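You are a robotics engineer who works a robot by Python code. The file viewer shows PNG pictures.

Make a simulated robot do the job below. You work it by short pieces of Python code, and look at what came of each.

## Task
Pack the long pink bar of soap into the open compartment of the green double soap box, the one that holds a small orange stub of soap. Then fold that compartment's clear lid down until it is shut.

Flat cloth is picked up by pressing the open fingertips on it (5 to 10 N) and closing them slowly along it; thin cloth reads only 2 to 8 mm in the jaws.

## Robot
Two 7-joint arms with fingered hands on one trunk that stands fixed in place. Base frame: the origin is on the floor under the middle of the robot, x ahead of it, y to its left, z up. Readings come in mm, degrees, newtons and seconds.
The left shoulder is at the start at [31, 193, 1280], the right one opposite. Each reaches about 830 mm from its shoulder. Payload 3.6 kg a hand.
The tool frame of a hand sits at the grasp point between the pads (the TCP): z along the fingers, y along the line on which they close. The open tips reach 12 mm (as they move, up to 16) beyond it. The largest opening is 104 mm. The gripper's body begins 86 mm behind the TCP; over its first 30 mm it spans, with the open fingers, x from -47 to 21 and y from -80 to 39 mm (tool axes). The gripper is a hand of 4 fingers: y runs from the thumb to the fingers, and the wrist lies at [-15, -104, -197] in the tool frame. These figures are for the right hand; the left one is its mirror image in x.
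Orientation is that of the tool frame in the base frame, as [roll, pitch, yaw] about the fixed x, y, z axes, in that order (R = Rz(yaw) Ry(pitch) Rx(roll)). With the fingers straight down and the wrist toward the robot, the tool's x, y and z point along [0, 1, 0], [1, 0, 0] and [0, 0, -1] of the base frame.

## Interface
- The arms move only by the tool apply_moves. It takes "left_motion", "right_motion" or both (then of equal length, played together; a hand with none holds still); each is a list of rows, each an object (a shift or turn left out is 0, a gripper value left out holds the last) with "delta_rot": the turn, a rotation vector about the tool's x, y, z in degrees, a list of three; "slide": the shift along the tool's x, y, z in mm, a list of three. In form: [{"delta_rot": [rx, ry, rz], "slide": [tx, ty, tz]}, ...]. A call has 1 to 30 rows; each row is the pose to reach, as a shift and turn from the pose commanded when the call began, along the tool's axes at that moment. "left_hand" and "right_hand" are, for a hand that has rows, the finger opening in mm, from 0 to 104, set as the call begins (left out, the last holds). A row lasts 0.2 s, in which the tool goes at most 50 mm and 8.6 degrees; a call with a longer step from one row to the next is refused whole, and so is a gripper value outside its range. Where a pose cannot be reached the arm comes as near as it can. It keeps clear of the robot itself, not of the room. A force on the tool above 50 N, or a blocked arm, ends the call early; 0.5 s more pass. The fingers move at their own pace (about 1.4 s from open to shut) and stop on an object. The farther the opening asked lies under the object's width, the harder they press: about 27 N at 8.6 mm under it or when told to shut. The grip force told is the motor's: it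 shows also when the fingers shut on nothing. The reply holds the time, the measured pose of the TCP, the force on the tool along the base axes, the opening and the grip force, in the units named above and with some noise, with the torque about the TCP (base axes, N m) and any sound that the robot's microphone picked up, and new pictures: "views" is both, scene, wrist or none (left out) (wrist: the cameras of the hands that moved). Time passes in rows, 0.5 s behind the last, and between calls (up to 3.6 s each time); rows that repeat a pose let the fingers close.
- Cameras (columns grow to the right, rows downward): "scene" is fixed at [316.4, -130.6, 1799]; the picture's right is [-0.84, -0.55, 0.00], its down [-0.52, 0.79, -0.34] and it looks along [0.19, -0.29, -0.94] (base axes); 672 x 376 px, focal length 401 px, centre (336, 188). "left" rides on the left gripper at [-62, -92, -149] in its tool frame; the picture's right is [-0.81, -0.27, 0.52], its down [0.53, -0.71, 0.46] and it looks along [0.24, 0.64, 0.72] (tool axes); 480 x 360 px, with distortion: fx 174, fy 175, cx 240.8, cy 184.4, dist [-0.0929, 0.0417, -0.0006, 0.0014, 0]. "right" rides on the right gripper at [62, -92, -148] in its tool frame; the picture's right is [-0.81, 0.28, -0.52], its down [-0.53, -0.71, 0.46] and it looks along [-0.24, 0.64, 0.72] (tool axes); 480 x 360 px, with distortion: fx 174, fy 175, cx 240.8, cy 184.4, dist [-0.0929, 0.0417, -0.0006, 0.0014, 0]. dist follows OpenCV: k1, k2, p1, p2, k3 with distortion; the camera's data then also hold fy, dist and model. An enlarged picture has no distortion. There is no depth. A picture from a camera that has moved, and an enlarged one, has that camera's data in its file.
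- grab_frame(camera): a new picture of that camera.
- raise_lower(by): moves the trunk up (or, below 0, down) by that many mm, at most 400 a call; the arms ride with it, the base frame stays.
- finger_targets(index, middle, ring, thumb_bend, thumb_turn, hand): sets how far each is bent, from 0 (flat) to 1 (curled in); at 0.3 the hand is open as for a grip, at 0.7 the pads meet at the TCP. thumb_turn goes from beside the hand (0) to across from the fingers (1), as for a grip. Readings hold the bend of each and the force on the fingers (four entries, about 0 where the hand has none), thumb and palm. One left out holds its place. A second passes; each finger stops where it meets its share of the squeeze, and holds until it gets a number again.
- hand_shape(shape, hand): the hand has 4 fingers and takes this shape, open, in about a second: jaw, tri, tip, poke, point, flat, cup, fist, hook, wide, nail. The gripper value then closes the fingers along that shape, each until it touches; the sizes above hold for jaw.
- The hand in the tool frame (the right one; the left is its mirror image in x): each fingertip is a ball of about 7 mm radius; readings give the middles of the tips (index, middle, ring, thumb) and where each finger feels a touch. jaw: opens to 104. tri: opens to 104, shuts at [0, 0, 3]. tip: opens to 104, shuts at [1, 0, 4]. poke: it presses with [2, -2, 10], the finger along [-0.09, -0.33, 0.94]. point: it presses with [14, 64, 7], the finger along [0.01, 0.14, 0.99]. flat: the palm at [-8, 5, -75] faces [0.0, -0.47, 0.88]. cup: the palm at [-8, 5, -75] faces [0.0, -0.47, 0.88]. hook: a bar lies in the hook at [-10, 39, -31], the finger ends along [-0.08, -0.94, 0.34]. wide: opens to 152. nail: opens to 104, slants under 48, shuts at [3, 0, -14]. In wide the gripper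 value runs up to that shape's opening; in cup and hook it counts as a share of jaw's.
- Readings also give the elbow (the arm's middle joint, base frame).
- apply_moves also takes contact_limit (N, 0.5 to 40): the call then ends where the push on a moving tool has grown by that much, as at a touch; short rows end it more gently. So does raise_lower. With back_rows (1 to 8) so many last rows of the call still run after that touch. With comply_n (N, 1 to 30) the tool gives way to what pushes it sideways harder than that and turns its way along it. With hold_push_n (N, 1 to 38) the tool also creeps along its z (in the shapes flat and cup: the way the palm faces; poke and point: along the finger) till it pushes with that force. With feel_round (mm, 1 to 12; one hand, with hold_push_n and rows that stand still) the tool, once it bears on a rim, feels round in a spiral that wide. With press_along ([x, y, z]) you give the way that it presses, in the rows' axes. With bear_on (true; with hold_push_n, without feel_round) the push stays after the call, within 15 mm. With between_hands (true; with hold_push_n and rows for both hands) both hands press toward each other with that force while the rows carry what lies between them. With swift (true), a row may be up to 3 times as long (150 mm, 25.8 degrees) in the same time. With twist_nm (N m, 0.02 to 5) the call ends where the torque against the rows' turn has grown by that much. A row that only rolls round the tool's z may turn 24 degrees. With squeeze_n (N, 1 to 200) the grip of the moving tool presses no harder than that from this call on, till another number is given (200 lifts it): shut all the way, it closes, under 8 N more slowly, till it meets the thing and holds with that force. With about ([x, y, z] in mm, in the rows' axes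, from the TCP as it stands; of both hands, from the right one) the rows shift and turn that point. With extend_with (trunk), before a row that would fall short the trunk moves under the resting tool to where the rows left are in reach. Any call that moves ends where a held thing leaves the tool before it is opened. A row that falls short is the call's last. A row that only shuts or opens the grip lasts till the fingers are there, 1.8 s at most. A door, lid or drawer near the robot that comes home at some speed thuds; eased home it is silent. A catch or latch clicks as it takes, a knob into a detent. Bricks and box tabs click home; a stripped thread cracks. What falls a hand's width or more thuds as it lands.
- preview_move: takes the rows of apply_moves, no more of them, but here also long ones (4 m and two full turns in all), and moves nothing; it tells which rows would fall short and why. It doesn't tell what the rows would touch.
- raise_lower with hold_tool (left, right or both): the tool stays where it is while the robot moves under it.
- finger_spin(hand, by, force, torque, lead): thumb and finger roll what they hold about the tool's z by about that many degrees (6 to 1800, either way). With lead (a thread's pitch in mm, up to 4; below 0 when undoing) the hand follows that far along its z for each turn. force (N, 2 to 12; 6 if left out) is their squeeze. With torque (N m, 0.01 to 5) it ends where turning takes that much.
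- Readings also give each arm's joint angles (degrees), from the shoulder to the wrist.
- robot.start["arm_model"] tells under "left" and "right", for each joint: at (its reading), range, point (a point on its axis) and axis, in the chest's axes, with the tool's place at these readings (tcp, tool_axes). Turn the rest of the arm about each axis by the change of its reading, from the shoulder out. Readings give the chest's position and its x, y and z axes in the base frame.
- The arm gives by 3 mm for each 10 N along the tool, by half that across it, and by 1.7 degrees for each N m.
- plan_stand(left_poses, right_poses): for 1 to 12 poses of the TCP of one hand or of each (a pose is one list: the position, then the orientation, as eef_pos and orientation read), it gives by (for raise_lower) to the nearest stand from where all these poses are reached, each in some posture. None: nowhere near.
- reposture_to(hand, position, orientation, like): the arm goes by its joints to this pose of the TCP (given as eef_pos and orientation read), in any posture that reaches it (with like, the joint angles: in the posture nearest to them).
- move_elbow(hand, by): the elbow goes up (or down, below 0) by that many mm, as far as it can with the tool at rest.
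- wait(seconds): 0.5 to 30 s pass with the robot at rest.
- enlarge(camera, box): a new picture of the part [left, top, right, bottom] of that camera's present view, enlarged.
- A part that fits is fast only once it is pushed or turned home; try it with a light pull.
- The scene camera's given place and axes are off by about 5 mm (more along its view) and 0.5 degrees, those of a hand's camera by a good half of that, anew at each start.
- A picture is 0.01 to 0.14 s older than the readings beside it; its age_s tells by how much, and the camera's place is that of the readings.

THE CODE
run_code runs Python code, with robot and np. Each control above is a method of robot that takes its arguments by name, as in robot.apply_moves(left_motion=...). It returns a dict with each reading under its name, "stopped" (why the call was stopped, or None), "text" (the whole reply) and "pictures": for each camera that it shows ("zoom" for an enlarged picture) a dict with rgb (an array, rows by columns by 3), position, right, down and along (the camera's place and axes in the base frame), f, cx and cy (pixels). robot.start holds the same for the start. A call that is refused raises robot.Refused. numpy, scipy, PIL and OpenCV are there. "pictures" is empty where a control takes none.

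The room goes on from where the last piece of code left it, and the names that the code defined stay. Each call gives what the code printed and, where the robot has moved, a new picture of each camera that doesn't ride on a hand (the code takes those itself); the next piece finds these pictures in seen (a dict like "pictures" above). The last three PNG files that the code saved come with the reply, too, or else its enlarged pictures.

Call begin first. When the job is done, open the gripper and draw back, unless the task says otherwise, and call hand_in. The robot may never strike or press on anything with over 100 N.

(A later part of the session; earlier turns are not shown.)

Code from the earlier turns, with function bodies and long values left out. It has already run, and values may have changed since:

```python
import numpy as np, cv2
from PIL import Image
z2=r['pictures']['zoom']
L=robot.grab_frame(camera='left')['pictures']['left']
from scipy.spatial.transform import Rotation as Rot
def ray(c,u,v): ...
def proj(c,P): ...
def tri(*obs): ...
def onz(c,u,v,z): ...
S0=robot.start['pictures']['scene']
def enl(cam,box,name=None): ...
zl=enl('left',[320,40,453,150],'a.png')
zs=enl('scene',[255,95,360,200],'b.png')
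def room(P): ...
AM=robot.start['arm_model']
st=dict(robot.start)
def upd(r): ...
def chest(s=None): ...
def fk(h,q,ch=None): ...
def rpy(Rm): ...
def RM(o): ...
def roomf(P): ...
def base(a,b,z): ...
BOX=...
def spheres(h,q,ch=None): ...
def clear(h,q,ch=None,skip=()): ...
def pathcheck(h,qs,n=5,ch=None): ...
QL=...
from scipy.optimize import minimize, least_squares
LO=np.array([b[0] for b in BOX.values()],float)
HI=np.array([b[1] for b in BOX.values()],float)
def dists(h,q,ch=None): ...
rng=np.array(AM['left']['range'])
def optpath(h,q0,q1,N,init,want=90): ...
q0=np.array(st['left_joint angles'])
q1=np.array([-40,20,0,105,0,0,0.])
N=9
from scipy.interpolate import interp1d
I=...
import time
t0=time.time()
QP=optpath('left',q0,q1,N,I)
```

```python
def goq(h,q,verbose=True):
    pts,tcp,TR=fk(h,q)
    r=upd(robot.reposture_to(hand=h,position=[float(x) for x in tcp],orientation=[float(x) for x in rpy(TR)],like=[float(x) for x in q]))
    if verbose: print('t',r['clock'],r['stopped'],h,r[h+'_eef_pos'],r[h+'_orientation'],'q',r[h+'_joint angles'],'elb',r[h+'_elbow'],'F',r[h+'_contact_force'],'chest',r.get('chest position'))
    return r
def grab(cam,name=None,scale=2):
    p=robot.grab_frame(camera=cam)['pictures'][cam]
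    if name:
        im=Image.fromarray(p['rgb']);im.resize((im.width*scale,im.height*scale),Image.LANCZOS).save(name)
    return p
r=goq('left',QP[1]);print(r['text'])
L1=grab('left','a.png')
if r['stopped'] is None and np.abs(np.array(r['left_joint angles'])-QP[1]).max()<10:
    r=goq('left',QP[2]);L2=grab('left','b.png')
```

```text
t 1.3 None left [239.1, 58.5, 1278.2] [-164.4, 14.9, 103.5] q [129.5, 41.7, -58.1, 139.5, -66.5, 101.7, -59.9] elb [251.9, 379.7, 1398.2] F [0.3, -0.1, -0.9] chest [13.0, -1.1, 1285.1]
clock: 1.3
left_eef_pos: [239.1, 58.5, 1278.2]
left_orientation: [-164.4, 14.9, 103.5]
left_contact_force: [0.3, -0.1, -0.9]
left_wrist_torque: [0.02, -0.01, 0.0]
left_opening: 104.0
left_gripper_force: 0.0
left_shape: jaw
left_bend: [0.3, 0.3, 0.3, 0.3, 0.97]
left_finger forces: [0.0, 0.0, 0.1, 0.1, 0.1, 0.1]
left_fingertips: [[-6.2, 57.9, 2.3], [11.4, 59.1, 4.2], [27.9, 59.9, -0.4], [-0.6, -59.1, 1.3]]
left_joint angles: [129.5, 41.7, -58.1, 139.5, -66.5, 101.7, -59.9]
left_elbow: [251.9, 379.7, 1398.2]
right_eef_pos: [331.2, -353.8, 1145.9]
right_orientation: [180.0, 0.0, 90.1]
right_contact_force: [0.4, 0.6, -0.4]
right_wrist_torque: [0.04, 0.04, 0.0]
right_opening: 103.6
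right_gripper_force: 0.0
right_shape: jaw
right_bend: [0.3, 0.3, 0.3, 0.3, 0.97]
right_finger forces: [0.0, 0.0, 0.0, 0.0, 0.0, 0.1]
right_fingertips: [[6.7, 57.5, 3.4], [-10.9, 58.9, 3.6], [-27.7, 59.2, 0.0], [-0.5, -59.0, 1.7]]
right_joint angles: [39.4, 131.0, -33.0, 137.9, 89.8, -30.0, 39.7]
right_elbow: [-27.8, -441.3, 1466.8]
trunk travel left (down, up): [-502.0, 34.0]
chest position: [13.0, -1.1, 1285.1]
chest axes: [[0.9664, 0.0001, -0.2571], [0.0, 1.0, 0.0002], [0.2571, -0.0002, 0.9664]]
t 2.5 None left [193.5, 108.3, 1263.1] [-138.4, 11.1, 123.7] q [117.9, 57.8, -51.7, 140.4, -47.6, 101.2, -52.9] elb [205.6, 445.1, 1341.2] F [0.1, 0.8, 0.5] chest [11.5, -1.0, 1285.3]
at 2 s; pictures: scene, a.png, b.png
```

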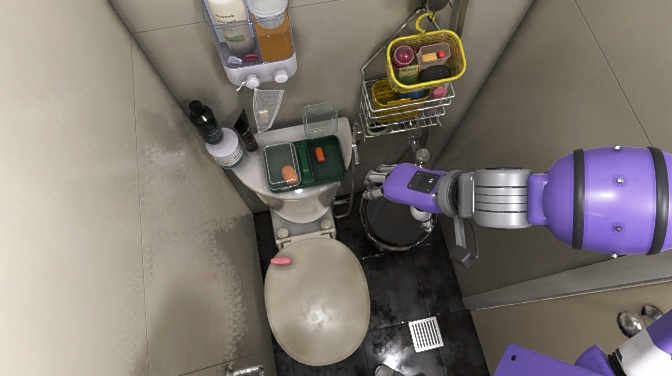

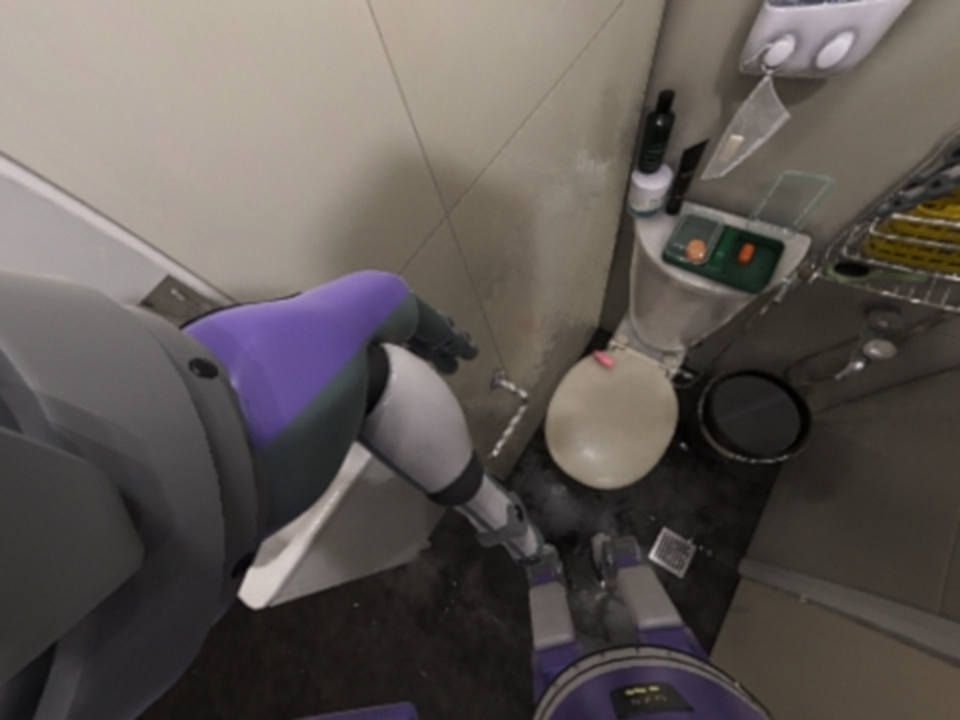

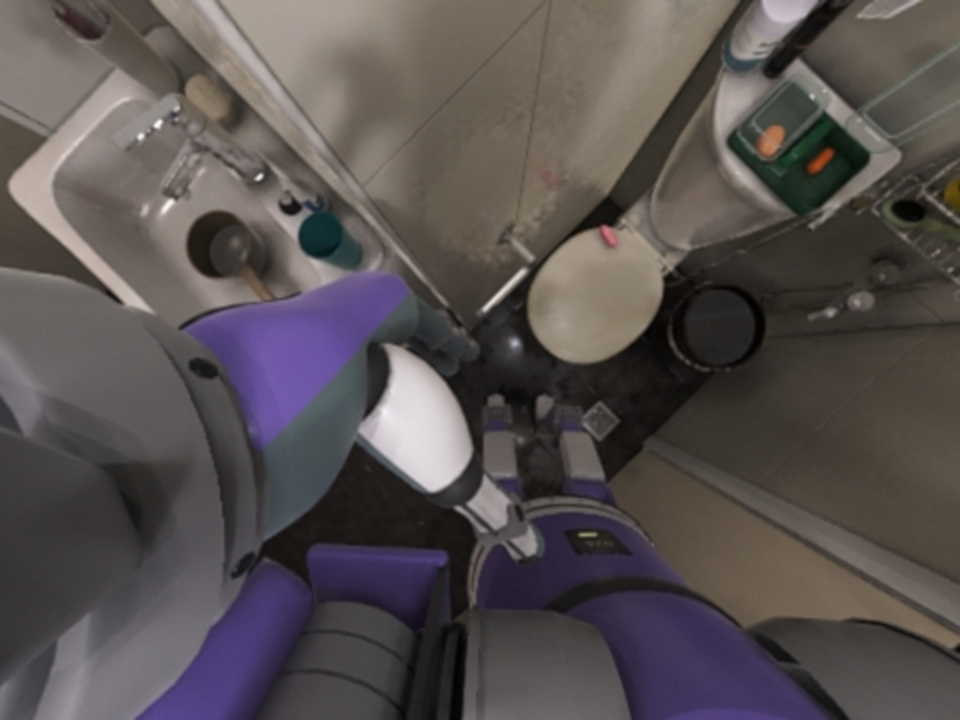

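```python
def line2d(c,pts):
    out=[]
    for u,v in pts:
        o,d=ray(c,u,v);o=roomf(o);d=roomf(d);out.append((o[:2],d[:2]/np.linalg.norm(d[:2])))
    return out
ls=line2d(L1,[(0,76),(60,113),(117,151)])+line2d(L2,[(105,0),(150,55),(180,93)])+line2d(L,[(170,254),(230,267),(300,280)])
for o,d in ls: print(o,np.degrees(np.arctan2(d[1],d[0])).round(1),'b at a=400:',(o[1]+(400-o[0])*d[1]/d[0]).round(0))
P,e=tri((L2,160,117),(L,188,270));print('cup',room(P),e)
P,e=tri((L1,128,304),(L,168,368));print('sink corner',room(P),e)
P,e=tri((L1,247,228),(L,279,274),(L2,240,157));print('holder end',room(P),e)
P,e=tri((L1,263,199),(L,291,237),(L2,266,133));print('holder bend',room(P),e)
P,e=tri((L1,302,179),(L,335.5,199),(L2,304,118),(z2,317,195));print('soap',P,room(P),e)
for q in QP[3:6]:
    pts,tcp,TR=fk('left',q);print(room(pts[3]),room(pts[5]))
```

```text
[160.4 117.1] -1.7 b at a=400: 110.0
[160.4 117.1] -1.8 b at a=400: 110.0
[160.4 117.1] -2.0 b at a=400: 109.0
[237.9  91.4] 5.9 b at a=400: 108.0
[237.9  91.4] 6.3 b at a=400: 109.0
[237.9  91.4] 6.4 b at a=400: 109.0
[ 90.4 191.5] -14.8 b at a=400: 110.0
[ 90.4 191.5] -15.0 b at a=400: 108.0
[ 90.4 191.5] -15.9 b at a=400: 103.0
cup [563.  31. 932.] [3.5, 3.5]
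sink corner [ 467. -232.  934.] [25.0, 25.0]
holder end [326. 135. 734.] [4.6, 1.4, 3.2]
holder bend [322. 271. 755.] [5.1, 2.4, 2.9]
soap [ 601.5 -224.7  409.5] [266. 584. 410.] [2.3, 0.5, 2.6, 2.0]
[ 448. -230. 1293.] [ 323.  -25. 1455.]
[ 395. -317. 1295.] [ 415.  -49. 1401.]
[ 399. -313. 1280.] [ 456.  -30. 1285.]
at 2 s; pictures: none, as the robot has not moved
```

```python
ims=[]
for i in (3,4,5,6):
    r=goq('left',QP[i]);p=grab('left');ims.append(p['rgb'])
    if r['stopped'] or np.abs(np.array(r['left_joint angles'])-QP[i]).max()>14: print('dev');break
while len(ims)<4: ims.append(ims[-1]*0)
Image.fromarray(np.vstack([np.hstack(ims[:2]),np.hstack(ims[2:])])).resize((1440,1080)).save('a.png')
```

```text
t 3.8 None left [141.9, 155.0, 1261.9] [-121.4, -2.2, 139.1] q [98.8, 69.2, -33.6, 141.0, -29.6, 106.9, -40.2] elb [158.7, 478.9, 1286.5] F [-0.4, 0.7, -0.1] chest [13.9, 0.0, 1283.3]
t 5.2 None left [175.7, 210.3, 1230.2] [-125.9, -37.3, -168.1] q [83.3, 89.8, -39.7, 133.1, -27.2, 107.9, -10.9] elb [61.9, 507.4, 1290.4] F [-0.6, 0.4, 0.2] chest [14.7, -1.0, 1280.8]
t 6.8 None left [184.1, 186.3, 1172.0] [-140.9, -65.4, -140.1] q [68.4, 89.8, -52.6, 129.4, -24.7, 97.6, -4.2] elb [66.3, 504.1, 1275.4] F [-0.8, 0.3, 0.0] chest [14.6, -1.0, 1280.8]
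dev
at 7 s; pictures: scene, a.png
```

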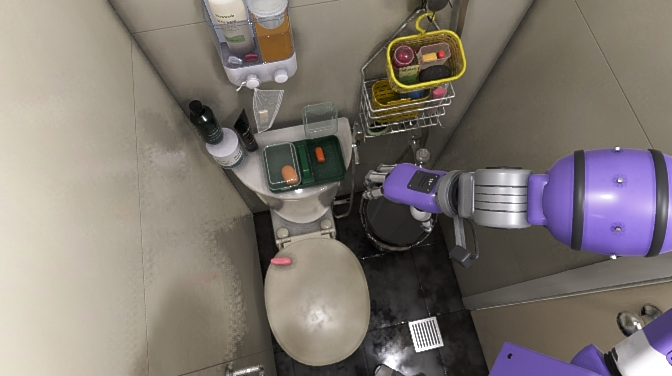

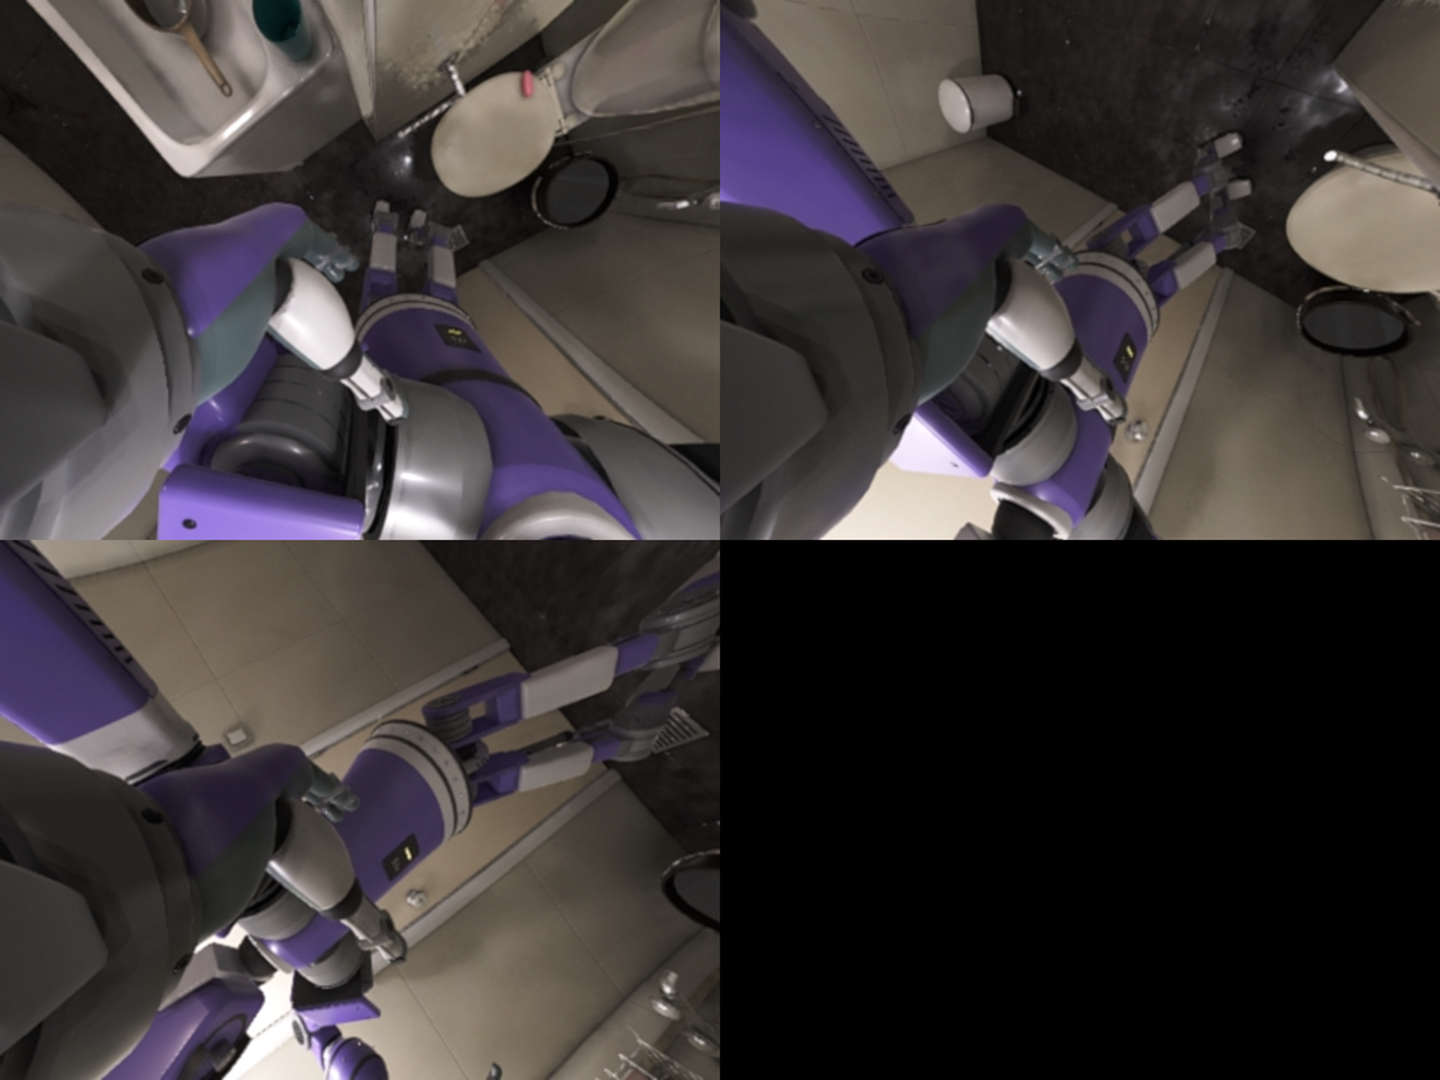

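```python
ims=[]
for i in (6,7,8,9,10):
    r=goq('left',QP[i]);p=grab('left');ims.append(p['rgb'])
    if r['stopped'] or np.linalg.norm(np.array(r['left_elbow'])-fk('left',QP[i])[0][3])>40: print('dev');break
while len(ims)<4: ims.append(ims[-1]*0)
ims=ims[-4:]
Image.fromarray(np.vstack([np.hstack(ims[:2]),np.hstack(ims[2:])])).resize((1440,1080)).save('a.png')
```

```text
t 8.7 None left [181.7, 137.5, 1114.6] [131.5, -79.2, -41.7] q [24.1, 81.4, -32.7, 126.6, -21.3, 84.9, -2.9] elb [67.0, 501.7, 1215.7] F [0.3, 0.5, -0.7] chest [14.5, -1.0, 1281.2]
Traceback (most recent call last):
  File "code11", line 4, in <module>
    r=goq('left',QP[i]);p=grab('left');ims.append(p['rgb'])
  File "code8", line 4, in goq
    r=upd(robot.reposture_to(hand=h,position=[float(x) for x in tcp],orientation=[float(x) for x in rpy(TR)],like=[float(x) for x in q]))
          ~~~~~~~~~~~~~~~~~~^^^^^^^^^^^^^^^^^^^^^^^^^^^^^^^^^^^^^^^^^^^^^^^^^^^^^^^^^^^^^^^^^^^^^^^^^^^^^^^^^^^^^^^^^^^^^^^^^^^^^^^^^^^^
Refused: it found no way there; nothing moved
at 9 s; pictures: scene
```

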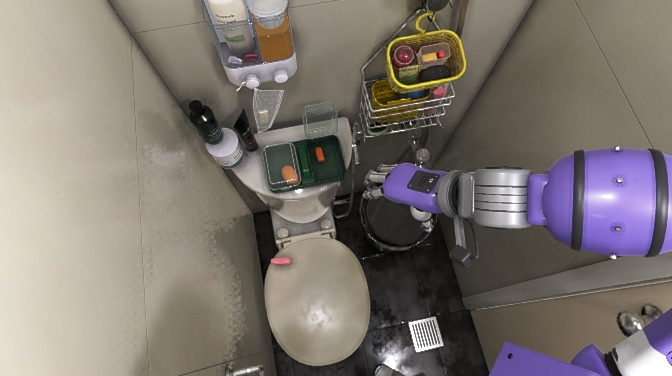

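```python
cands=[[0,66,-18,120,-17,60,-1],[-10,58,-14,118,-12,50,0],list(QP[8])]
for q in cands:
    pts,tcp,TR=fk('left',q);d,ds=dists('left',q)
    print(q,'elb',pts[3].round(0),'wr',pts[5].round(0),'tcp',tcp.round(0),clear('left',q)[:2],round(ds.min()))
for q in cands:
    if clear('left',q)[0][0]<45: continue
    try:
        r=goq('left',q);break
    except robot.Refused as e: print('refused',e)
p=grab('left','a.png')
```

```text
[0, 66, -18, 120, -17, 60, -1] elb [  24.  473. 1138.] wr [ 259.  331. 1046.] tcp [ 283.  109. 1058.] [(33, 'Lwall', 'thumb'), (62, 'sink', 'fore')] 141
[-10, 58, -14, 118, -12, 50, 0] elb [ -15.  452. 1109.] wr [ 221.  325. 1000.] tcp [ 308.  120. 1018.] [(23, 'Lwall', 'thumb'), (54, 'sink', 'fore')] 177
[np.float64(-16.044992740984686), np.float64(51.55224786463456), np.float64(-19.162024291726006), np.float64(119.68639296724751), np.float64(-11.984868481335887), np.float64(48.321146954295656), np.float64(0.6344189532013175)] elb [ -48.  430. 1090.] wr [167. 284. 963.] tcp [260.  82. 991.] [(91, 'Lwall', 'thumb'), (109, 'sink', 'fore')] 135
t 10.5 None left [259.6, 82.6, 990.1] [105.6, -37.6, 35.2] q [-15.4, 51.5, -19.9, 119.4, -11.7, 48.3, 0.2] elb [-47.9, 430.1, 1091.4] F [-0.1, 0.0, 1.1] chest [14.3, 0.7, 1281.5]
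at 11 s; pictures: scene, a.png
```

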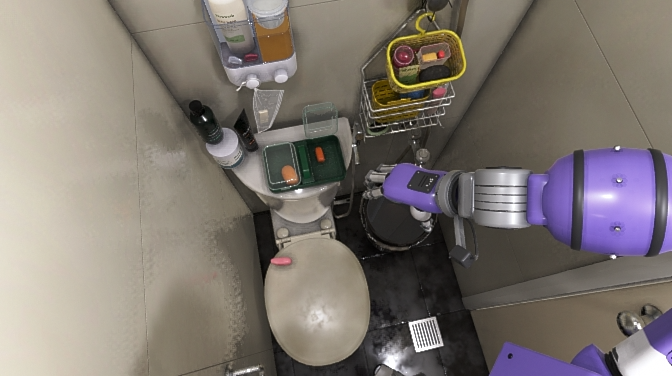

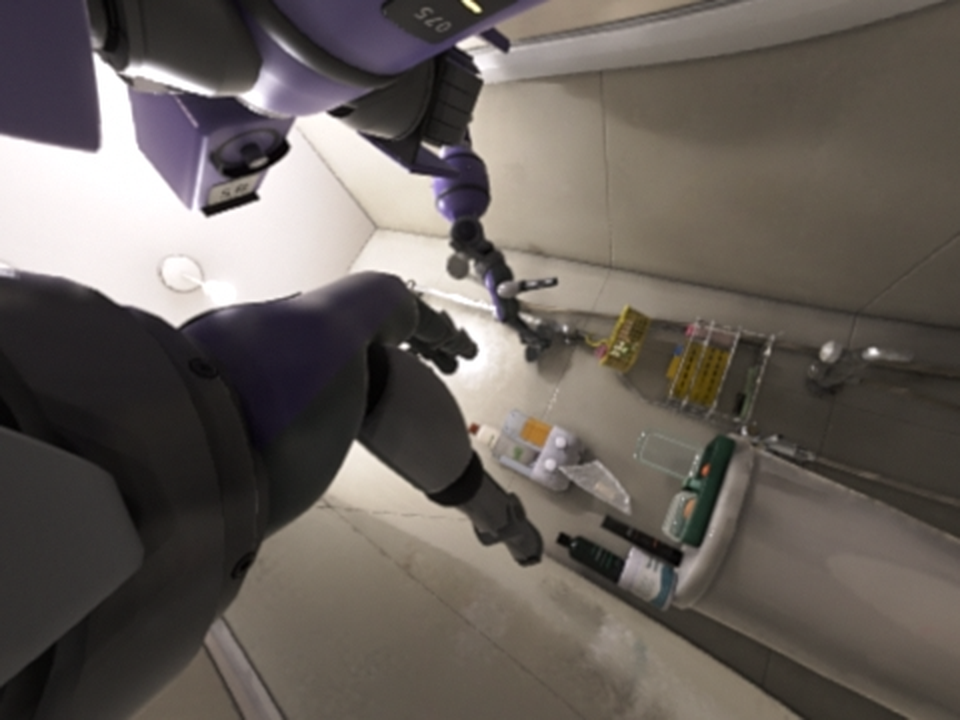

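```python
L8=p
zf=enl('left',[300,205,400,280])
zf2=enl('left',[285,140,405,230])
Image.fromarray(zf['rgb']).resize((1440,1080),Image.LANCZOS).save('a.png')
Image.fromarray(zf2['rgb']).resize((1440,1080),Image.LANCZOS).save('b.png')
print(zf['position'],zf['rgb'].shape)
```

```text
[148.4 208.7 913.3] (358, 480, 3)
at 11 s; pictures: a.png, b.png
```

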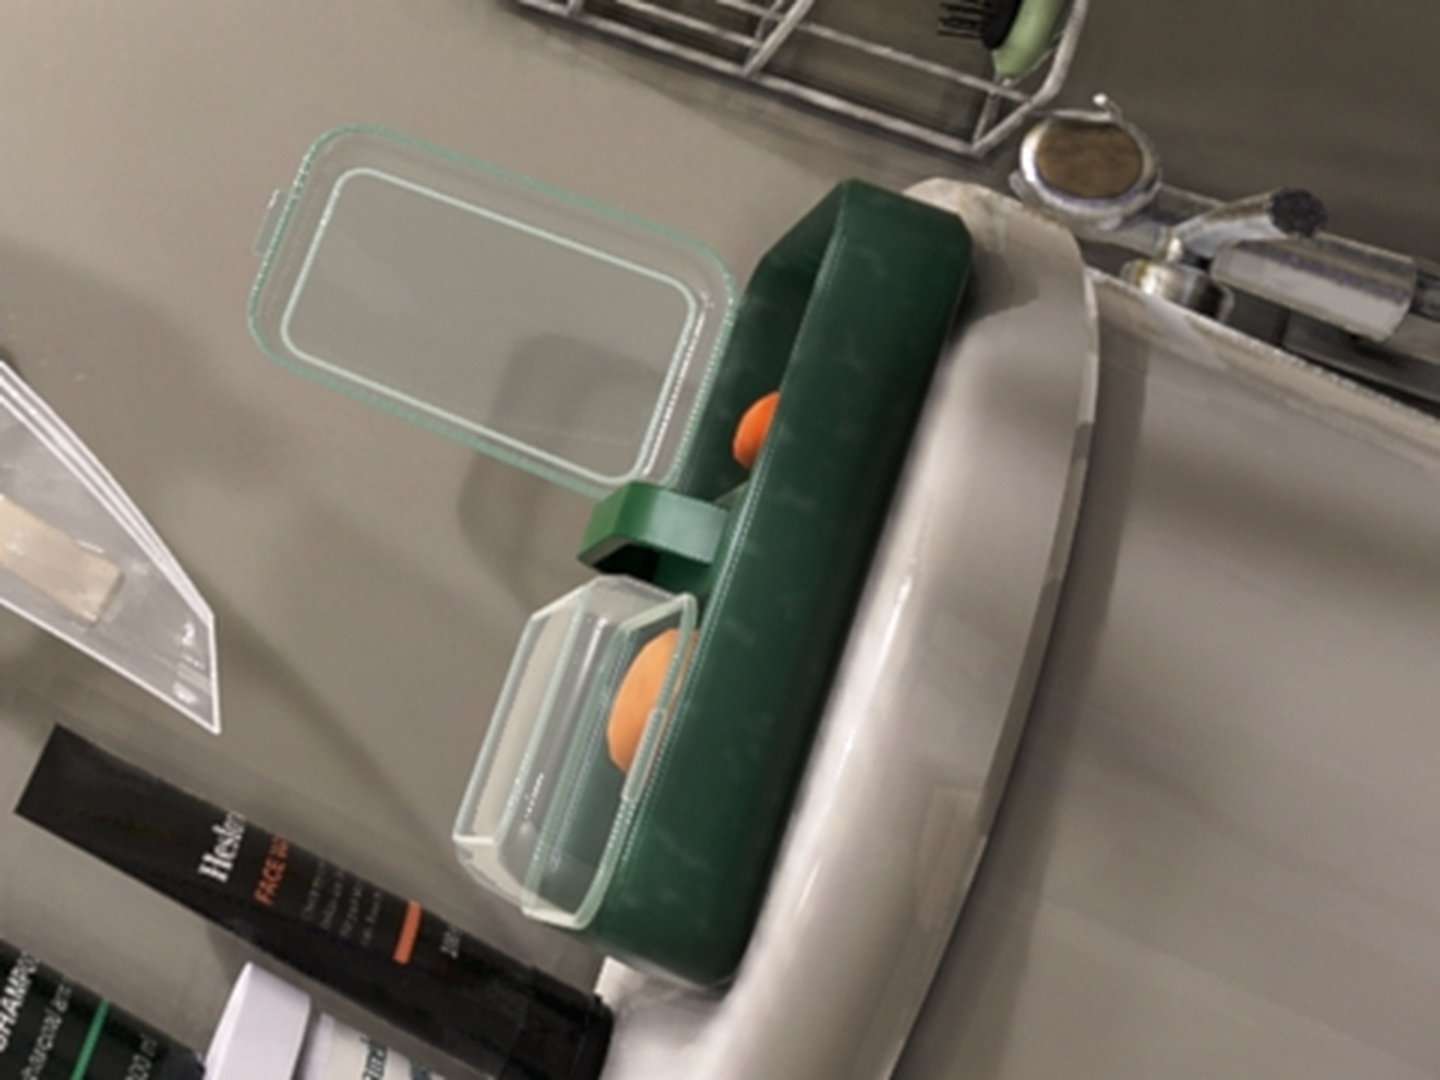

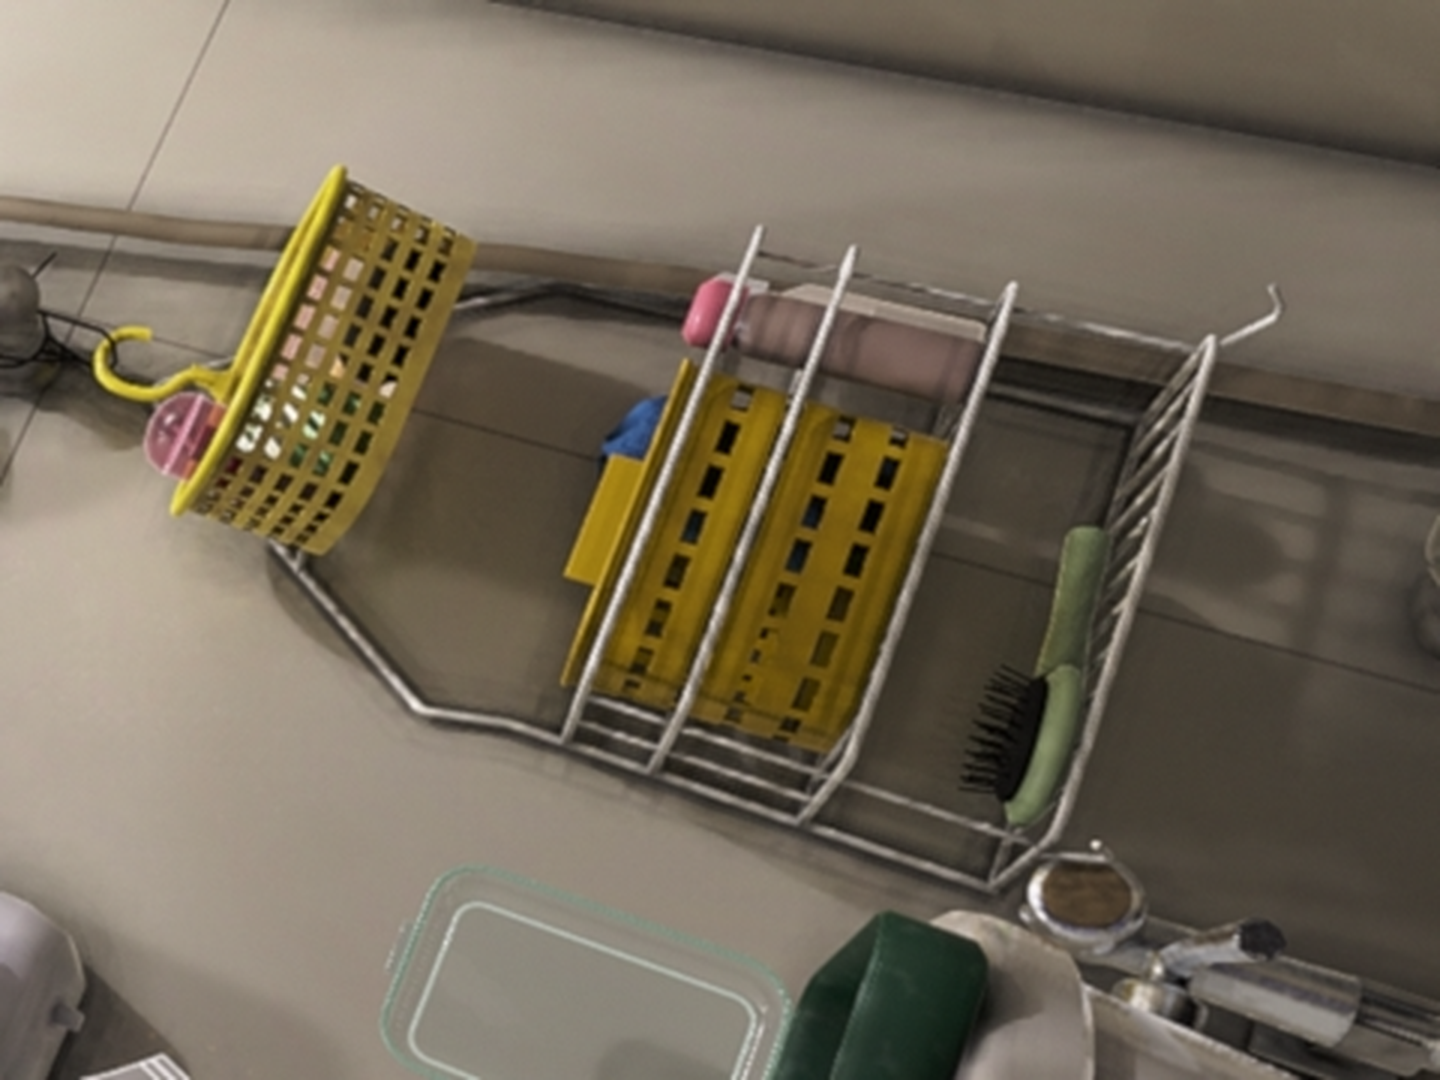

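```python
def T(n,*o):
    P,e=tri(*o);print(n,P,room(P),e);return P
k=1/3;kv=358/1080
T('tab',(zf,268*k,222*kv),(zs,380,38),(zl,328,78))
T('stub',(zf,765*k,430*kv),(zs,381,213),(zl,266,249))
T('handle top front',(zf,632*k,512*kv),(zs,331,281),(zl,208,267))
T('left lid tab',(zf,645*k,755*kv),(zs,256,335),(zl,134,306))
T('rim FR',(zf,848*k,190*kv),(zs,472,297),(zl,338,288))
T('rack top FR',(zf2,760*k,228*k),(S0,1364/3,287/3))
T('rack top BL',(zf2,566*k,740*k),(S0,1087/3,247/3))
T('rack low FR',(zf2,1213*k,340*k),(S0,1318/3,369/3))
T('rack low FL',(zf2,1055*k,842*k),(S0,1097/3,410/3))
T('basket FR',(zf2,340*k,168*k),(S0,1392/3,215/3))
T('basket L',(zf2,178*k,512*k),(S0,1168/3,130/3))
T('disp knob R',(L8,565/2,442/2),(S0,845/3,235/3))
T('bag bottom',(zf,217*k,732*kv),(zs,160,136))
for i in (9,10):
    r=goq('left',QP[i])
p=grab('left','a.png')
```

```text
tab [ 630.6 -546.7  947.4] [ 59. 832. 947.] [2.8, 5.9, 5.5]
stub [ 598.3 -489.1  806.8] [ 77. 769. 807.] [4.2, 5.0, 3.2]
handle top front [ 592.1 -417.2  837.9] [124. 714. 838.] [3.7, 4.5, 2.2]
left lid tab [ 616.4 -355.3  819.6] [185. 687. 820.] [4.5, 4.8, 2.3]
rim FR [ 504.2 -470.2  819.6] [ 24. 689. 820.] [2.7, 5.3, 4.6]
rack top FR [ 371.4 -772.7  921.7] [-284.  809.  922.] [4.7, 4.7]
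rack top BL [ 588.3 -679.9  920.4] [-65. 897. 920.] [6.1, 6.1]
rack low FR [ 377.8 -781.8  761.7] [-286.  820.  762.] [3.6, 3.6]
rack low FL [ 534.8 -627.3  759.6] [-65. 822. 760.] [4.1, 4.1]
basket FR [ 371.9 -717.6 1084. ] [-244.  770. 1084.] [4.1, 4.1]
basket L [ 536.2 -677.1 1105.7] [-100.  858. 1106.] [3.1, 3.1]
disp knob R [ 675.9 -484.2 1102.2] [ 136.  820. 1102.] [5.0, 5.0]
bag bottom [ 732.4 -418.6  909.3] [222. 814. 909.] [3.3, 3.3]
t 11.7 None left [243.9, 155.7, 845.4] [134.1, -19.0, 51.0] q [-32.8, 37.1, -10.5, 112.6, -5.5, 27.8, 0.6] elb [-133.6, 375.9, 1088.1] F [0.0, 0.5, -0.4] chest [13.9, 1.0, 1283.6]
t 13.0 None left [148.4, 263.6, 704.8] [169.1, -11.1, 73.2] q [-40.1, 20.5, 0.0, 105.3, 0.1, -0.4, 0.3] elb [-190.7, 302.1, 1086.0] F [0.4, -0.5, -0.4] chest [14.0, 1.1, 1283.6]
at 13 s; pictures: scene, a.png
```

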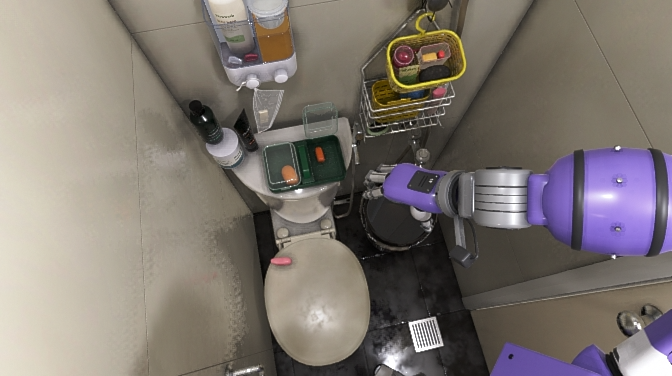

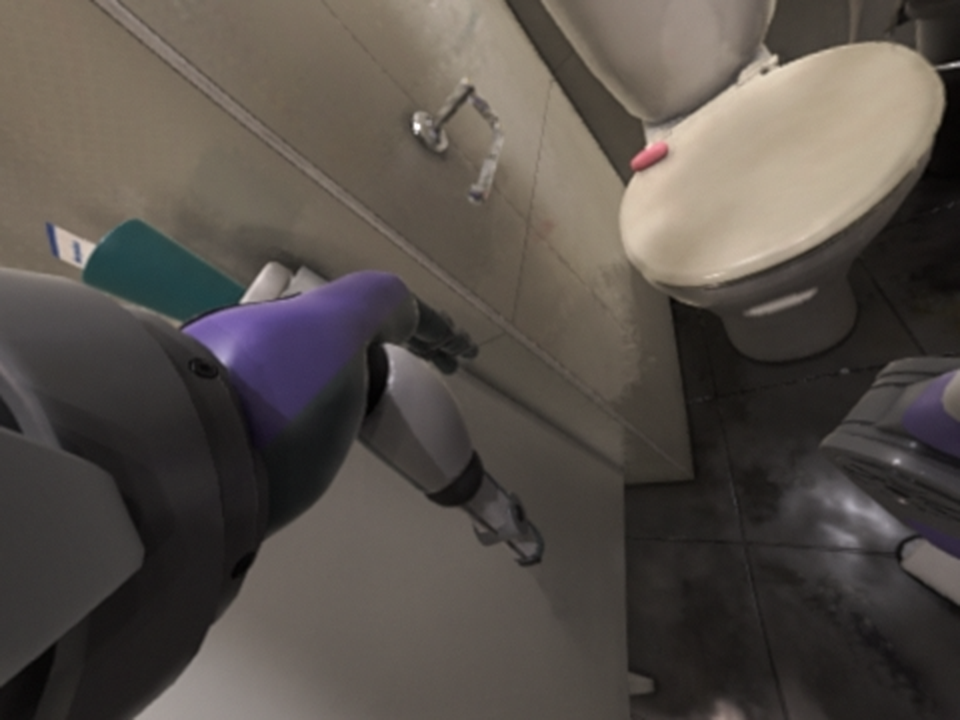

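```python
Lt=p
zt=enl('left',[300,60,350,97],'a.png')
BOX.update({'Lwall':([400,109,0],[1500,1500,2500]),'rack':([-295,795,730],[-55,900,940]),'basket':([-260,755,1010],[-85,900,1200]),
 'disp':([100,805,1050],[300,900,1500]),'bag':([150,790,890],[240,880,1080]),'cistern':([-20,655,400],[400,900,785]),'holder':([312,125,720],[400,285,770]),
 'bottles':([220,740,780],[400,900,1050])})
LO=np.array([b[0] for b in BOX.values()],float);HI=np.array([b[1] for b in BOX.values()],float)
def ik(h,P,Rm,q0,ch=None,w=0.02,elb=None):
    def res(q):
        pts,tcp,TR=fk(h,q,ch)
        r=[tcp-P,np.degrees(Rot.from_matrix(TR@Rm.T).as_rotvec())*3,(q-q0)*w]
        if elb is not None: r.append([(pts[3][2]-elb)*0.1])
        return np.concatenate(r)
    q0=np.array(q0,float)
    s=least_squares(res,np.clip(q0,rng[:,0]+3,rng[:,1]-3),bounds=(rng[:,0]+2,rng[:,1]-2))
    pts,tcp,TR=fk(h,s.x,ch)
    return s.x,float(np.linalg.norm(tcp-P)+np.degrees(np.linalg.norm(Rot.from_matrix(TR@Rm.T).as_rotvec())))
def show(h,q,ch=None,skip=()):
    pts,tcp,TR=fk(h,q,ch);print(np.round(q),'elb',room(pts[3]),'wr',room(pts[5]),'tcp',room(tcp),clear(h,q,ch,skip),'self',round(dists(h,q,ch)[1].min()))
qr=np.array(st['right_joint angles'])
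for ez in (1500,1450,1400,1350,1300,1200,1100):
    q,e=ik('right',base(90,560,1080),RM([180,0,45]),qr,elb=ez);print(round(e,1),end=' ');show('right',q)
```

```text
0.2 [-17. 145.   8. 120.  71. -48. 119.] elb [-122.  397. 1482.] wr [  75.  456. 1277.] tcp [  90.  560. 1080.] [(166, 'disp', 'fing'), (167, 'bag', 'fing'), (172, 'bottles', 'fing')] self 176
0.0 [-19. 136.  16. 120.  69. -58. 114.] elb [-154.  417. 1451.] wr [  75.  456. 1277.] tcp [  90.  560. 1080.] [(166, 'disp', 'fing'), (167, 'bag', 'fing'), (172, 'bottles', 'fing')] self 195
0.0 [-27. 124.  29. 120.  65. -70. 109.] elb [-186.  437. 1401.] wr [  75.  456. 1277.] tcp [  90.  560. 1080.] [(166, 'disp', 'fing'), (167, 'bag', 'fing'), (172, 'bottles', 'fing')] self 215
0.0 [-39. 116.  47. 120.  61. -80. 103.] elb [-204.  449. 1353.] wr [  75.  456. 1277.] tcp [  90.  560. 1080.] [(164, 'Rwall', 'fore'), (166, 'disp', 'fing'), (167, 'bag', 'fing')] self 229
0.0 [-60. 111.  73. 120.  56. -89.  98.] elb [-213.  454. 1305.] wr [  75.  456. 1277.] tcp [  90.  560. 1080.] [(155, 'Rwall', 'fore'), (166, 'disp', 'fing'), (167, 'bag', 'fing')] self 238
0.3 [-64. 111.  77. 120.  55. -90.  97.] elb [-214.  454. 1298.] wr [  74.  456. 1277.] tcp [  90.  560. 1080.] [(154, 'Rwall', 'fore'), (166, 'disp', 'fing'), (167, 'bag', 'fing')] self 239
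0.5 [-64. 111.  77. 120.  55. -90.  97.] elb [-215.  454. 1298.] wr [  74.  455. 1277.] tcp [  90.  560. 1080.] [(153, 'Rwall', 'fore'), (166, 'disp', 'fing'), (167, 'bag', 'fing')] self 239
at 13 s; pictures: a.png
```

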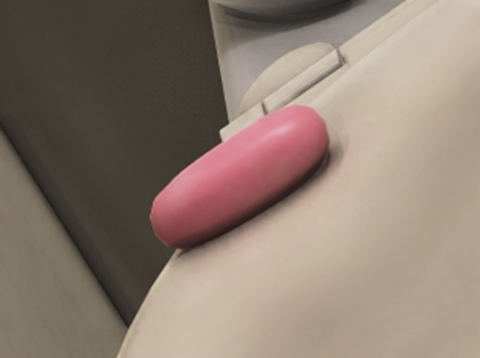

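```python
T('soap',(zt,240,177),(z2,317,195))
T('soap L end',(zt,155,232),(z2,261,194))
T('soap R end',(zt,326,122),(z2,373,194))
P,e=tri((S0,1392/3,895/3),(L1,742/2,562/2),(L2,648/2,438/2));print('door frame foot',room(P),e)
q,e=ik('right',base(50,500,1090),RM([180,0,72]),qr,elb=1450);print(e);show('right',q)
pathcheck('right',[qr,q],4)
r=goq('right',q)
r=upd(robot.raise_lower(by=-100));print(r['text'])
show('left',r['left_joint angles']);show('right',r['right_joint angles'])
```

```text
soap [ 595.4 -223.9  436.8] [263. 579. 437.] [3.0, 3.0]
soap L end [ 626.9 -204.4  433.3] [299. 588. 433.] [2.0, 2.0]
soap R end [ 566.  -243.2  439.3] [228. 572. 439.] [2.5, 2.5]
door frame foot [-494.  337. -134.] [12.0, 4.2, 7.8]
0.026888433966284896
[  5. 126.  -4. 137.  57. -46.  94.] elb [-248.  383. 1450.] wr [ -11.  414. 1287.] tcp [  50.  500. 1090.] [(120, 'Rwall', 'fore'), (221, 'basket', 'fing'), (228, 'disp', 'fing')] self 207
[ 28. 130. -23. 138.  80. -35.  57.] elb [  17. -439. 1470.] wr [ 252. -345. 1329.] tcp [ 345. -345. 1126.] [(70, 'Rwall', 'fore'), (215, 'basket', 'fing')]
[ 16. 128. -14. 137.  68. -41.  76.] elb [  58. -443. 1464.] wr [ 271. -322. 1309.] tcp [ 364. -334. 1106.] [(96, 'Rwall', 'fore'), (216, 'basket', 'fing')]
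[  5. 126.  -4. 137.  57. -46.  94.] elb [  95. -446. 1450.] wr [ 285. -300. 1287.] tcp [ 389. -318. 1090.] [(120, 'Rwall', 'fore'), (221, 'basket', 'fing')]

t 14.6 None right [389.7, -318.9, 1089.7] [-179.9, 0.2, 72.0] q [6.0, 124.1, -3.2, 137.3, 59.0, -48.0, 91.9] elb [90.9, -452.0, 1440.0] F [-0.5, -0.3, 0.6] chest [16.7, -0.6, 1279.1]
clock: 16.4
left_eef_pos: [146.5, 263.0, 604.3]
left_orientation: [169.1, -11.5, 73.1]
left_contact_force: [0.1, 0.2, -0.1]
left_wrist_torque: [0.02, -0.04, 0.02]
left_opening: 104.0
left_gripper_force: 0.0
left_shape: jaw
left_bend: [0.3, 0.3, 0.3, 0.3, 0.97]
left_finger forces: [0.0, 0.0, 0.0, 0.0, 0.1, 0.0]
left_fingertips: [[-6.2, 57.9, 2.3], [11.4, 59.1, 4.2], [27.9, 59.9, -0.4], [-0.6, -59.1, 1.3]]
left_joint angles: [-33.8, 18.8, 2.0, 107.5, -1.4, 3.9, -0.1]
left_elbow: [-175.5, 294.4, 999.9]
right_eef_pos: [390.6, -318.0, 989.8]
right_orientation: [-179.6, -0.1, 72.1]
right_contact_force: [0.1, 0.8, -0.1]
right_wrist_torque: [0.01, -0.01, 0.01]
right_opening: 103.6
right_gripper_force: 0.0
right_shape: jaw
right_bend: [0.3, 0.3, 0.3, 0.3, 0.97]
right_finger forces: [0.1, 0.0, 0.0, 0.0, 0.1, 0.0]
right_fingertips: [[6.7, 57.5, 3.4], [-10.9, 58.9, 3.6], [-27.7, 59.2, 0.0], [-0.5, -59.0, 1.7]]
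right_joint angles: [42.5, 105.2, -15.1, 143.7, 61.9, -66.4, 78.5]
right_elbow: [78.6, -496.8, 1243.9]
trunk travel left (down, up): [-398.0, 138.0]
chest position: [54.6, 1.3, 1174.4]
chest axes: [[0.8795, -0.0001, -0.4758], [0.0, 1.0, -0.0003], [0.4758, 0.0002, 0.8795]]
[-34.  19.   2. 108.  -1.   4.  -0.] elb [  85. -333. 1001.] wr [ 208. -196.  778.] tcp [292. -82. 605.] [(136, 'sink', 'fing'), (148, 'Lwall', 'fing'), (152, 'holder', 'fing')] self 81
[ 42. 105. -15. 144.  62. -66.  78.] elb [-292.  407. 1244.] wr [  -8.  416. 1188.] tcp [ 53. 501. 990.] [(76, 'Rwall', 'fore'), (214, 'bottles', 'fing'), (222, 'basket', 'fing')] self 196
at 16 s; pictures: scene
```

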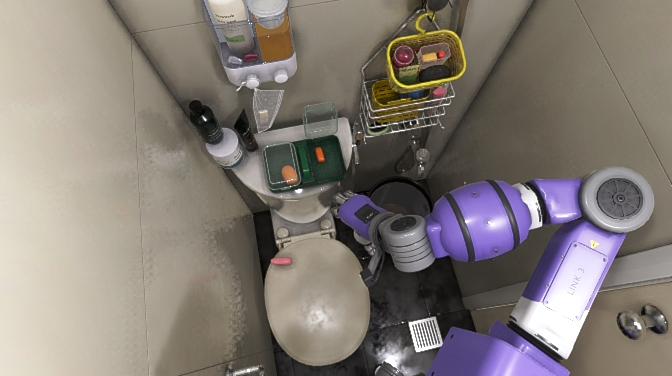

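```python
BOX['toilet']=([-10,225,0],[370,700,428]);LO=np.array([b[0] for b in BOX.values()],float);HI=np.array([b[1] for b in BOX.values()],float)
qr=np.array(st['right_joint angles'])
for seed in (qr,[60,60,-30,110,60,-60,60],[30,40,0,100,60,-40,60]):
  for ez in (1200,1100,1000):
    q,e=ik('right',base(100,500,800),RM([180,0,50]),seed,elb=ez);print(round(e,1),end=' ');show('right',q)
# guess of the chest when lowered
def chguess(x,z,t):
    t=np.radians(t);return np.array([x,0,z]),np.array([[np.cos(t),0,np.sin(t)],[0,1,0],[-np.sin(t),0,np.cos(t)]])
ch=chguess(170,870,55)
for ez in (1000,900,800,700):
    q,e=ik('right',np.array([596,-224,436.]),RM([180,0,33]),[60,60,-30,110,60,-60,60],ch=ch,elb=ez);print(round(e,1),end=' ');show('right',q,ch,('toilet',))
```

```text
0.1 [ 132.   55. -145.  129.   32.  -74.  135.] elb [-119.  497. 1186.] wr [ 76. 397. 997.] tcp [100. 500. 800.] [(87, 'cistern', 'fing'), (186, 'basket', 'fore'), (197, 'bottles', 'fing')] self 222
0.0 [ 93.  67. -98. 129.  26. -86. 114.] elb [-185.  475. 1096.] wr [ 76. 397. 997.] tcp [100. 500. 800.] [(87, 'cistern', 'fing'), (183, 'Rwall', 'fore'), (197, 'bottles', 'fing')] self 236
0.0 [ 46.  59. -43. 129.  16. -95.  91.] elb [-213.  420. 1000.] wr [ 76. 397. 997.] tcp [100. 500. 800.] [(87, 'cistern', 'fing'), (155, 'Rwall', 'fore'), (197, 'bottles', 'fing')] self 224
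0.1 [ 132.   55. -145.  129.   32.  -74.  135.] elb [-119.  497. 1186.] wr [ 76. 397. 997.] tcp [100. 500. 800.] [(87, 'cistern', 'fing'), (186, 'basket', 'fore'), (197, 'bottles', 'fing')] self 222
0.0 [ 93.  67. -98. 129.  26. -86. 114.] elb [-184.  475. 1097.] wr [ 76. 397. 997.] tcp [100. 500. 800.] [(87, 'cistern', 'fing'), (184, 'Rwall', 'fore'), (197, 'bottles', 'fing')] self 236
0.0 [ 46.  59. -43. 129.  16. -95.  91.] elb [-213.  420. 1000.] wr [ 76. 397. 997.] tcp [100. 500. 800.] [(87, 'cistern', 'fing'), (155, 'Rwall', 'fore'), (197, 'bottles', 'fing')] self 224
0.1 [ 132.   55. -145.  129.   32.  -74.  135.] elb [-119.  497. 1186.] wr [ 76. 397. 997.] tcp [100. 500. 800.] [(87, 'cistern', 'fing'), (186, 'basket', 'fore'), (197, 'bottles', 'fing')] self 222
0.0 [ 92.  67. -97. 129.  26. -86. 114.] elb [-185.  475. 1096.] wr [ 76. 397. 997.] tcp [100. 500. 800.] [(87, 'cistern', 'fing'), (183, 'Rwall', 'fore'), (197, 'bottles', 'fing')] self 236
0.0 [ 46.  58. -42. 129.  16. -95.  91.] elb [-213.  419.  999.] wr [ 76. 397. 997.] tcp [100. 500. 800.] [(87, 'cistern', 'fing'), (155, 'Rwall', 'fore'), (197, 'bottles', 'fing')] self 224
1.3 [ 152.   26. -145.  105.   55.  -69.  153.] elb [112. 554. 864.] wr [270. 475. 635.] tcp [263. 580. 437.] [(-2, 'cistern', 'fing'), (27, 'Lwall', 'cam'), (143, 'bottles', 'fore')] self 157
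0.4 [ 152.   26. -145.  105.   55.  -69.  154.] elb [112. 554. 863.] wr [270. 475. 634.] tcp [263. 580. 436.] [(-2, 'cistern', 'fing'), (27, 'Lwall', 'cam'), (143, 'bottles', 'fore')] self 157
0.0 [ 136.   38. -121.  105.   44.  -84.  141.] elb [ 50. 567. 797.] wr [270. 475. 633.] tcp [263. 580. 436.] [(-2, 'cistern', 'fing'), (27, 'Lwall', 'cam'), (161, 'bottles', 'fore')] self 190
0.0 [105.  43. -81. 105.  25. -99. 120.] elb [ -5. 537. 698.] wr [270. 475. 633.] tcp [263. 580. 436.] [(-2, 'cistern', 'fing'), (27, 'Lwall', 'cam'), (161, 'holder', 'fore')] self 213
at 16 s; pictures: none, as the robot has not moved
```

```python
q2,e=ik('right',base(90,490,810),RM([180,0,52]),[60,60,-50,125,20,-90,100],elb=1060);show('right',q2)
qm=(qr+q2)/2
pathcheck('right',[qr,qm,q2],4)
```

```text
[ 65.  68. -67. 133.  22. -90. 103.] elb [-216.  451. 1059.] wr [  62.  388. 1007.] tcp [ 90. 490. 810.] [(101, 'cistern', 'fing'), (152, 'Rwall', 'fore'), (209, 'bottles', 'fing')] self 223
[ 46.  99. -24. 142.  55. -70.  83.] elb [  86. -501. 1209.] wr [ 296. -308. 1158.] tcp [ 395. -330.  959.] [(74, 'Rwall', 'fore'), (198, 'cistern', 'fing')]
[ 50.  93. -32. 140.  49. -74.  87.] elb [  95. -504. 1174.] wr [ 303. -308. 1126.] tcp [ 397. -335.  926.] [(79, 'Rwall', 'fore'), (164, 'cistern', 'fing')]
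[ 54.  87. -41. 138.  42. -78.  91.] elb [ 108. -502. 1141.] wr [ 309. -299. 1094.] tcp [ 400. -332.  892.] [(90, 'Rwall', 'fore'), (135, 'cistern', 'fing')]

[ 58.  81. -50. 136.  35. -82.  95.] elb [ 125. -495. 1110.] wr [ 314. -282. 1063.] tcp [ 403. -321.  861.] [(106, 'Rwall', 'fore'), (113, 'cistern', 'fing')]
[ 62.  74. -58. 134.  29. -86.  99.] elb [ 144. -485. 1083.] wr [ 318. -259. 1034.] tcp [ 406. -304.  833.] [(101, 'cistern', 'fing'), (127, 'Rwall', 'fore')]
[ 65.  68. -67. 133.  22. -90. 103.] elb [ 166. -471. 1059.] wr [ 319. -230. 1007.] tcp [ 410. -283.  810.] [(101, 'cistern', 'fing'), (152, 'Rwall', 'fore')]
at 16 s; pictures: none, as the robot has not moved
```

```python
r=goq('right',qm);r=goq('right',q2)
R2=grab('right','a.png')
def trunk(by,**k):
    r=upd(robot.raise_lower(by=by,**k));print(r['stopped'],'chest',r['chest position'],'tilt',round(np.degrees(np.arcsin(r['chest axes'][2][0])),1),r['trunk travel left (down, up)'],'F',r['left_contact_force'],r['right_contact_force'])
    show('left',r['left_joint angles']);show('right',r['right_joint angles']);print(r['right_eef_pos'],r['right_orientation'],r['left_eef_pos']);return r
r=trunk(-100)
R3=grab('right','b.png')
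```

```text
t 17.7 None right [399.1, -330.7, 892.5] [-177.1, -2.0, 57.0] q [50.9, 85.9, -37.2, 138.3, 42.1, -79.3, 90.1] elb [108.3, -503.0, 1137.1] F [-0.4, 1.1, 0.6] chest [53.4, 0.3, 1172.7]
t 19.0 None right [408.2, -283.9, 807.9] [-180.0, 0.0, 52.1] q [62.2, 67.5, -63.5, 132.6, 21.4, -90.9, 101.6] elb [161.8, -471.2, 1051.2] F [-0.2, -0.3, 0.0] chest [53.4, 0.2, 1173.0]
None chest [70.0, 0.3, 1079.2] tilt 34.4 [-298.0, 238.0] F [0.5, -0.3, -0.4] [0.9, -0.8, -1.2]
[-29.  18.   2. 106.  -0.   7.  -2.] elb [  88. -323.  910.] wr [ 206. -196.  678.] tcp [290. -82. 505.] [(138, 'sink', 'fing'), (149, 'Lwall', 'fing'), (206, 'holder', 'fing')] self 74
[ 35.  54. -26. 135.  11. -97.  82.] elb [-228.  390.  874.] wr [ 60. 388. 906.] tcp [ 88. 489. 708.] [(85, 'cistern', 'fing'), (140, 'Rwall', 'fore'), (192, 'holder', 'cam')] self 213
[407.6, -285.1, 708.9] [-179.9, -0.1, 52.1] [147.1, 262.5, 504.4]
at 21 s; pictures: scene, a.png, b.png
```

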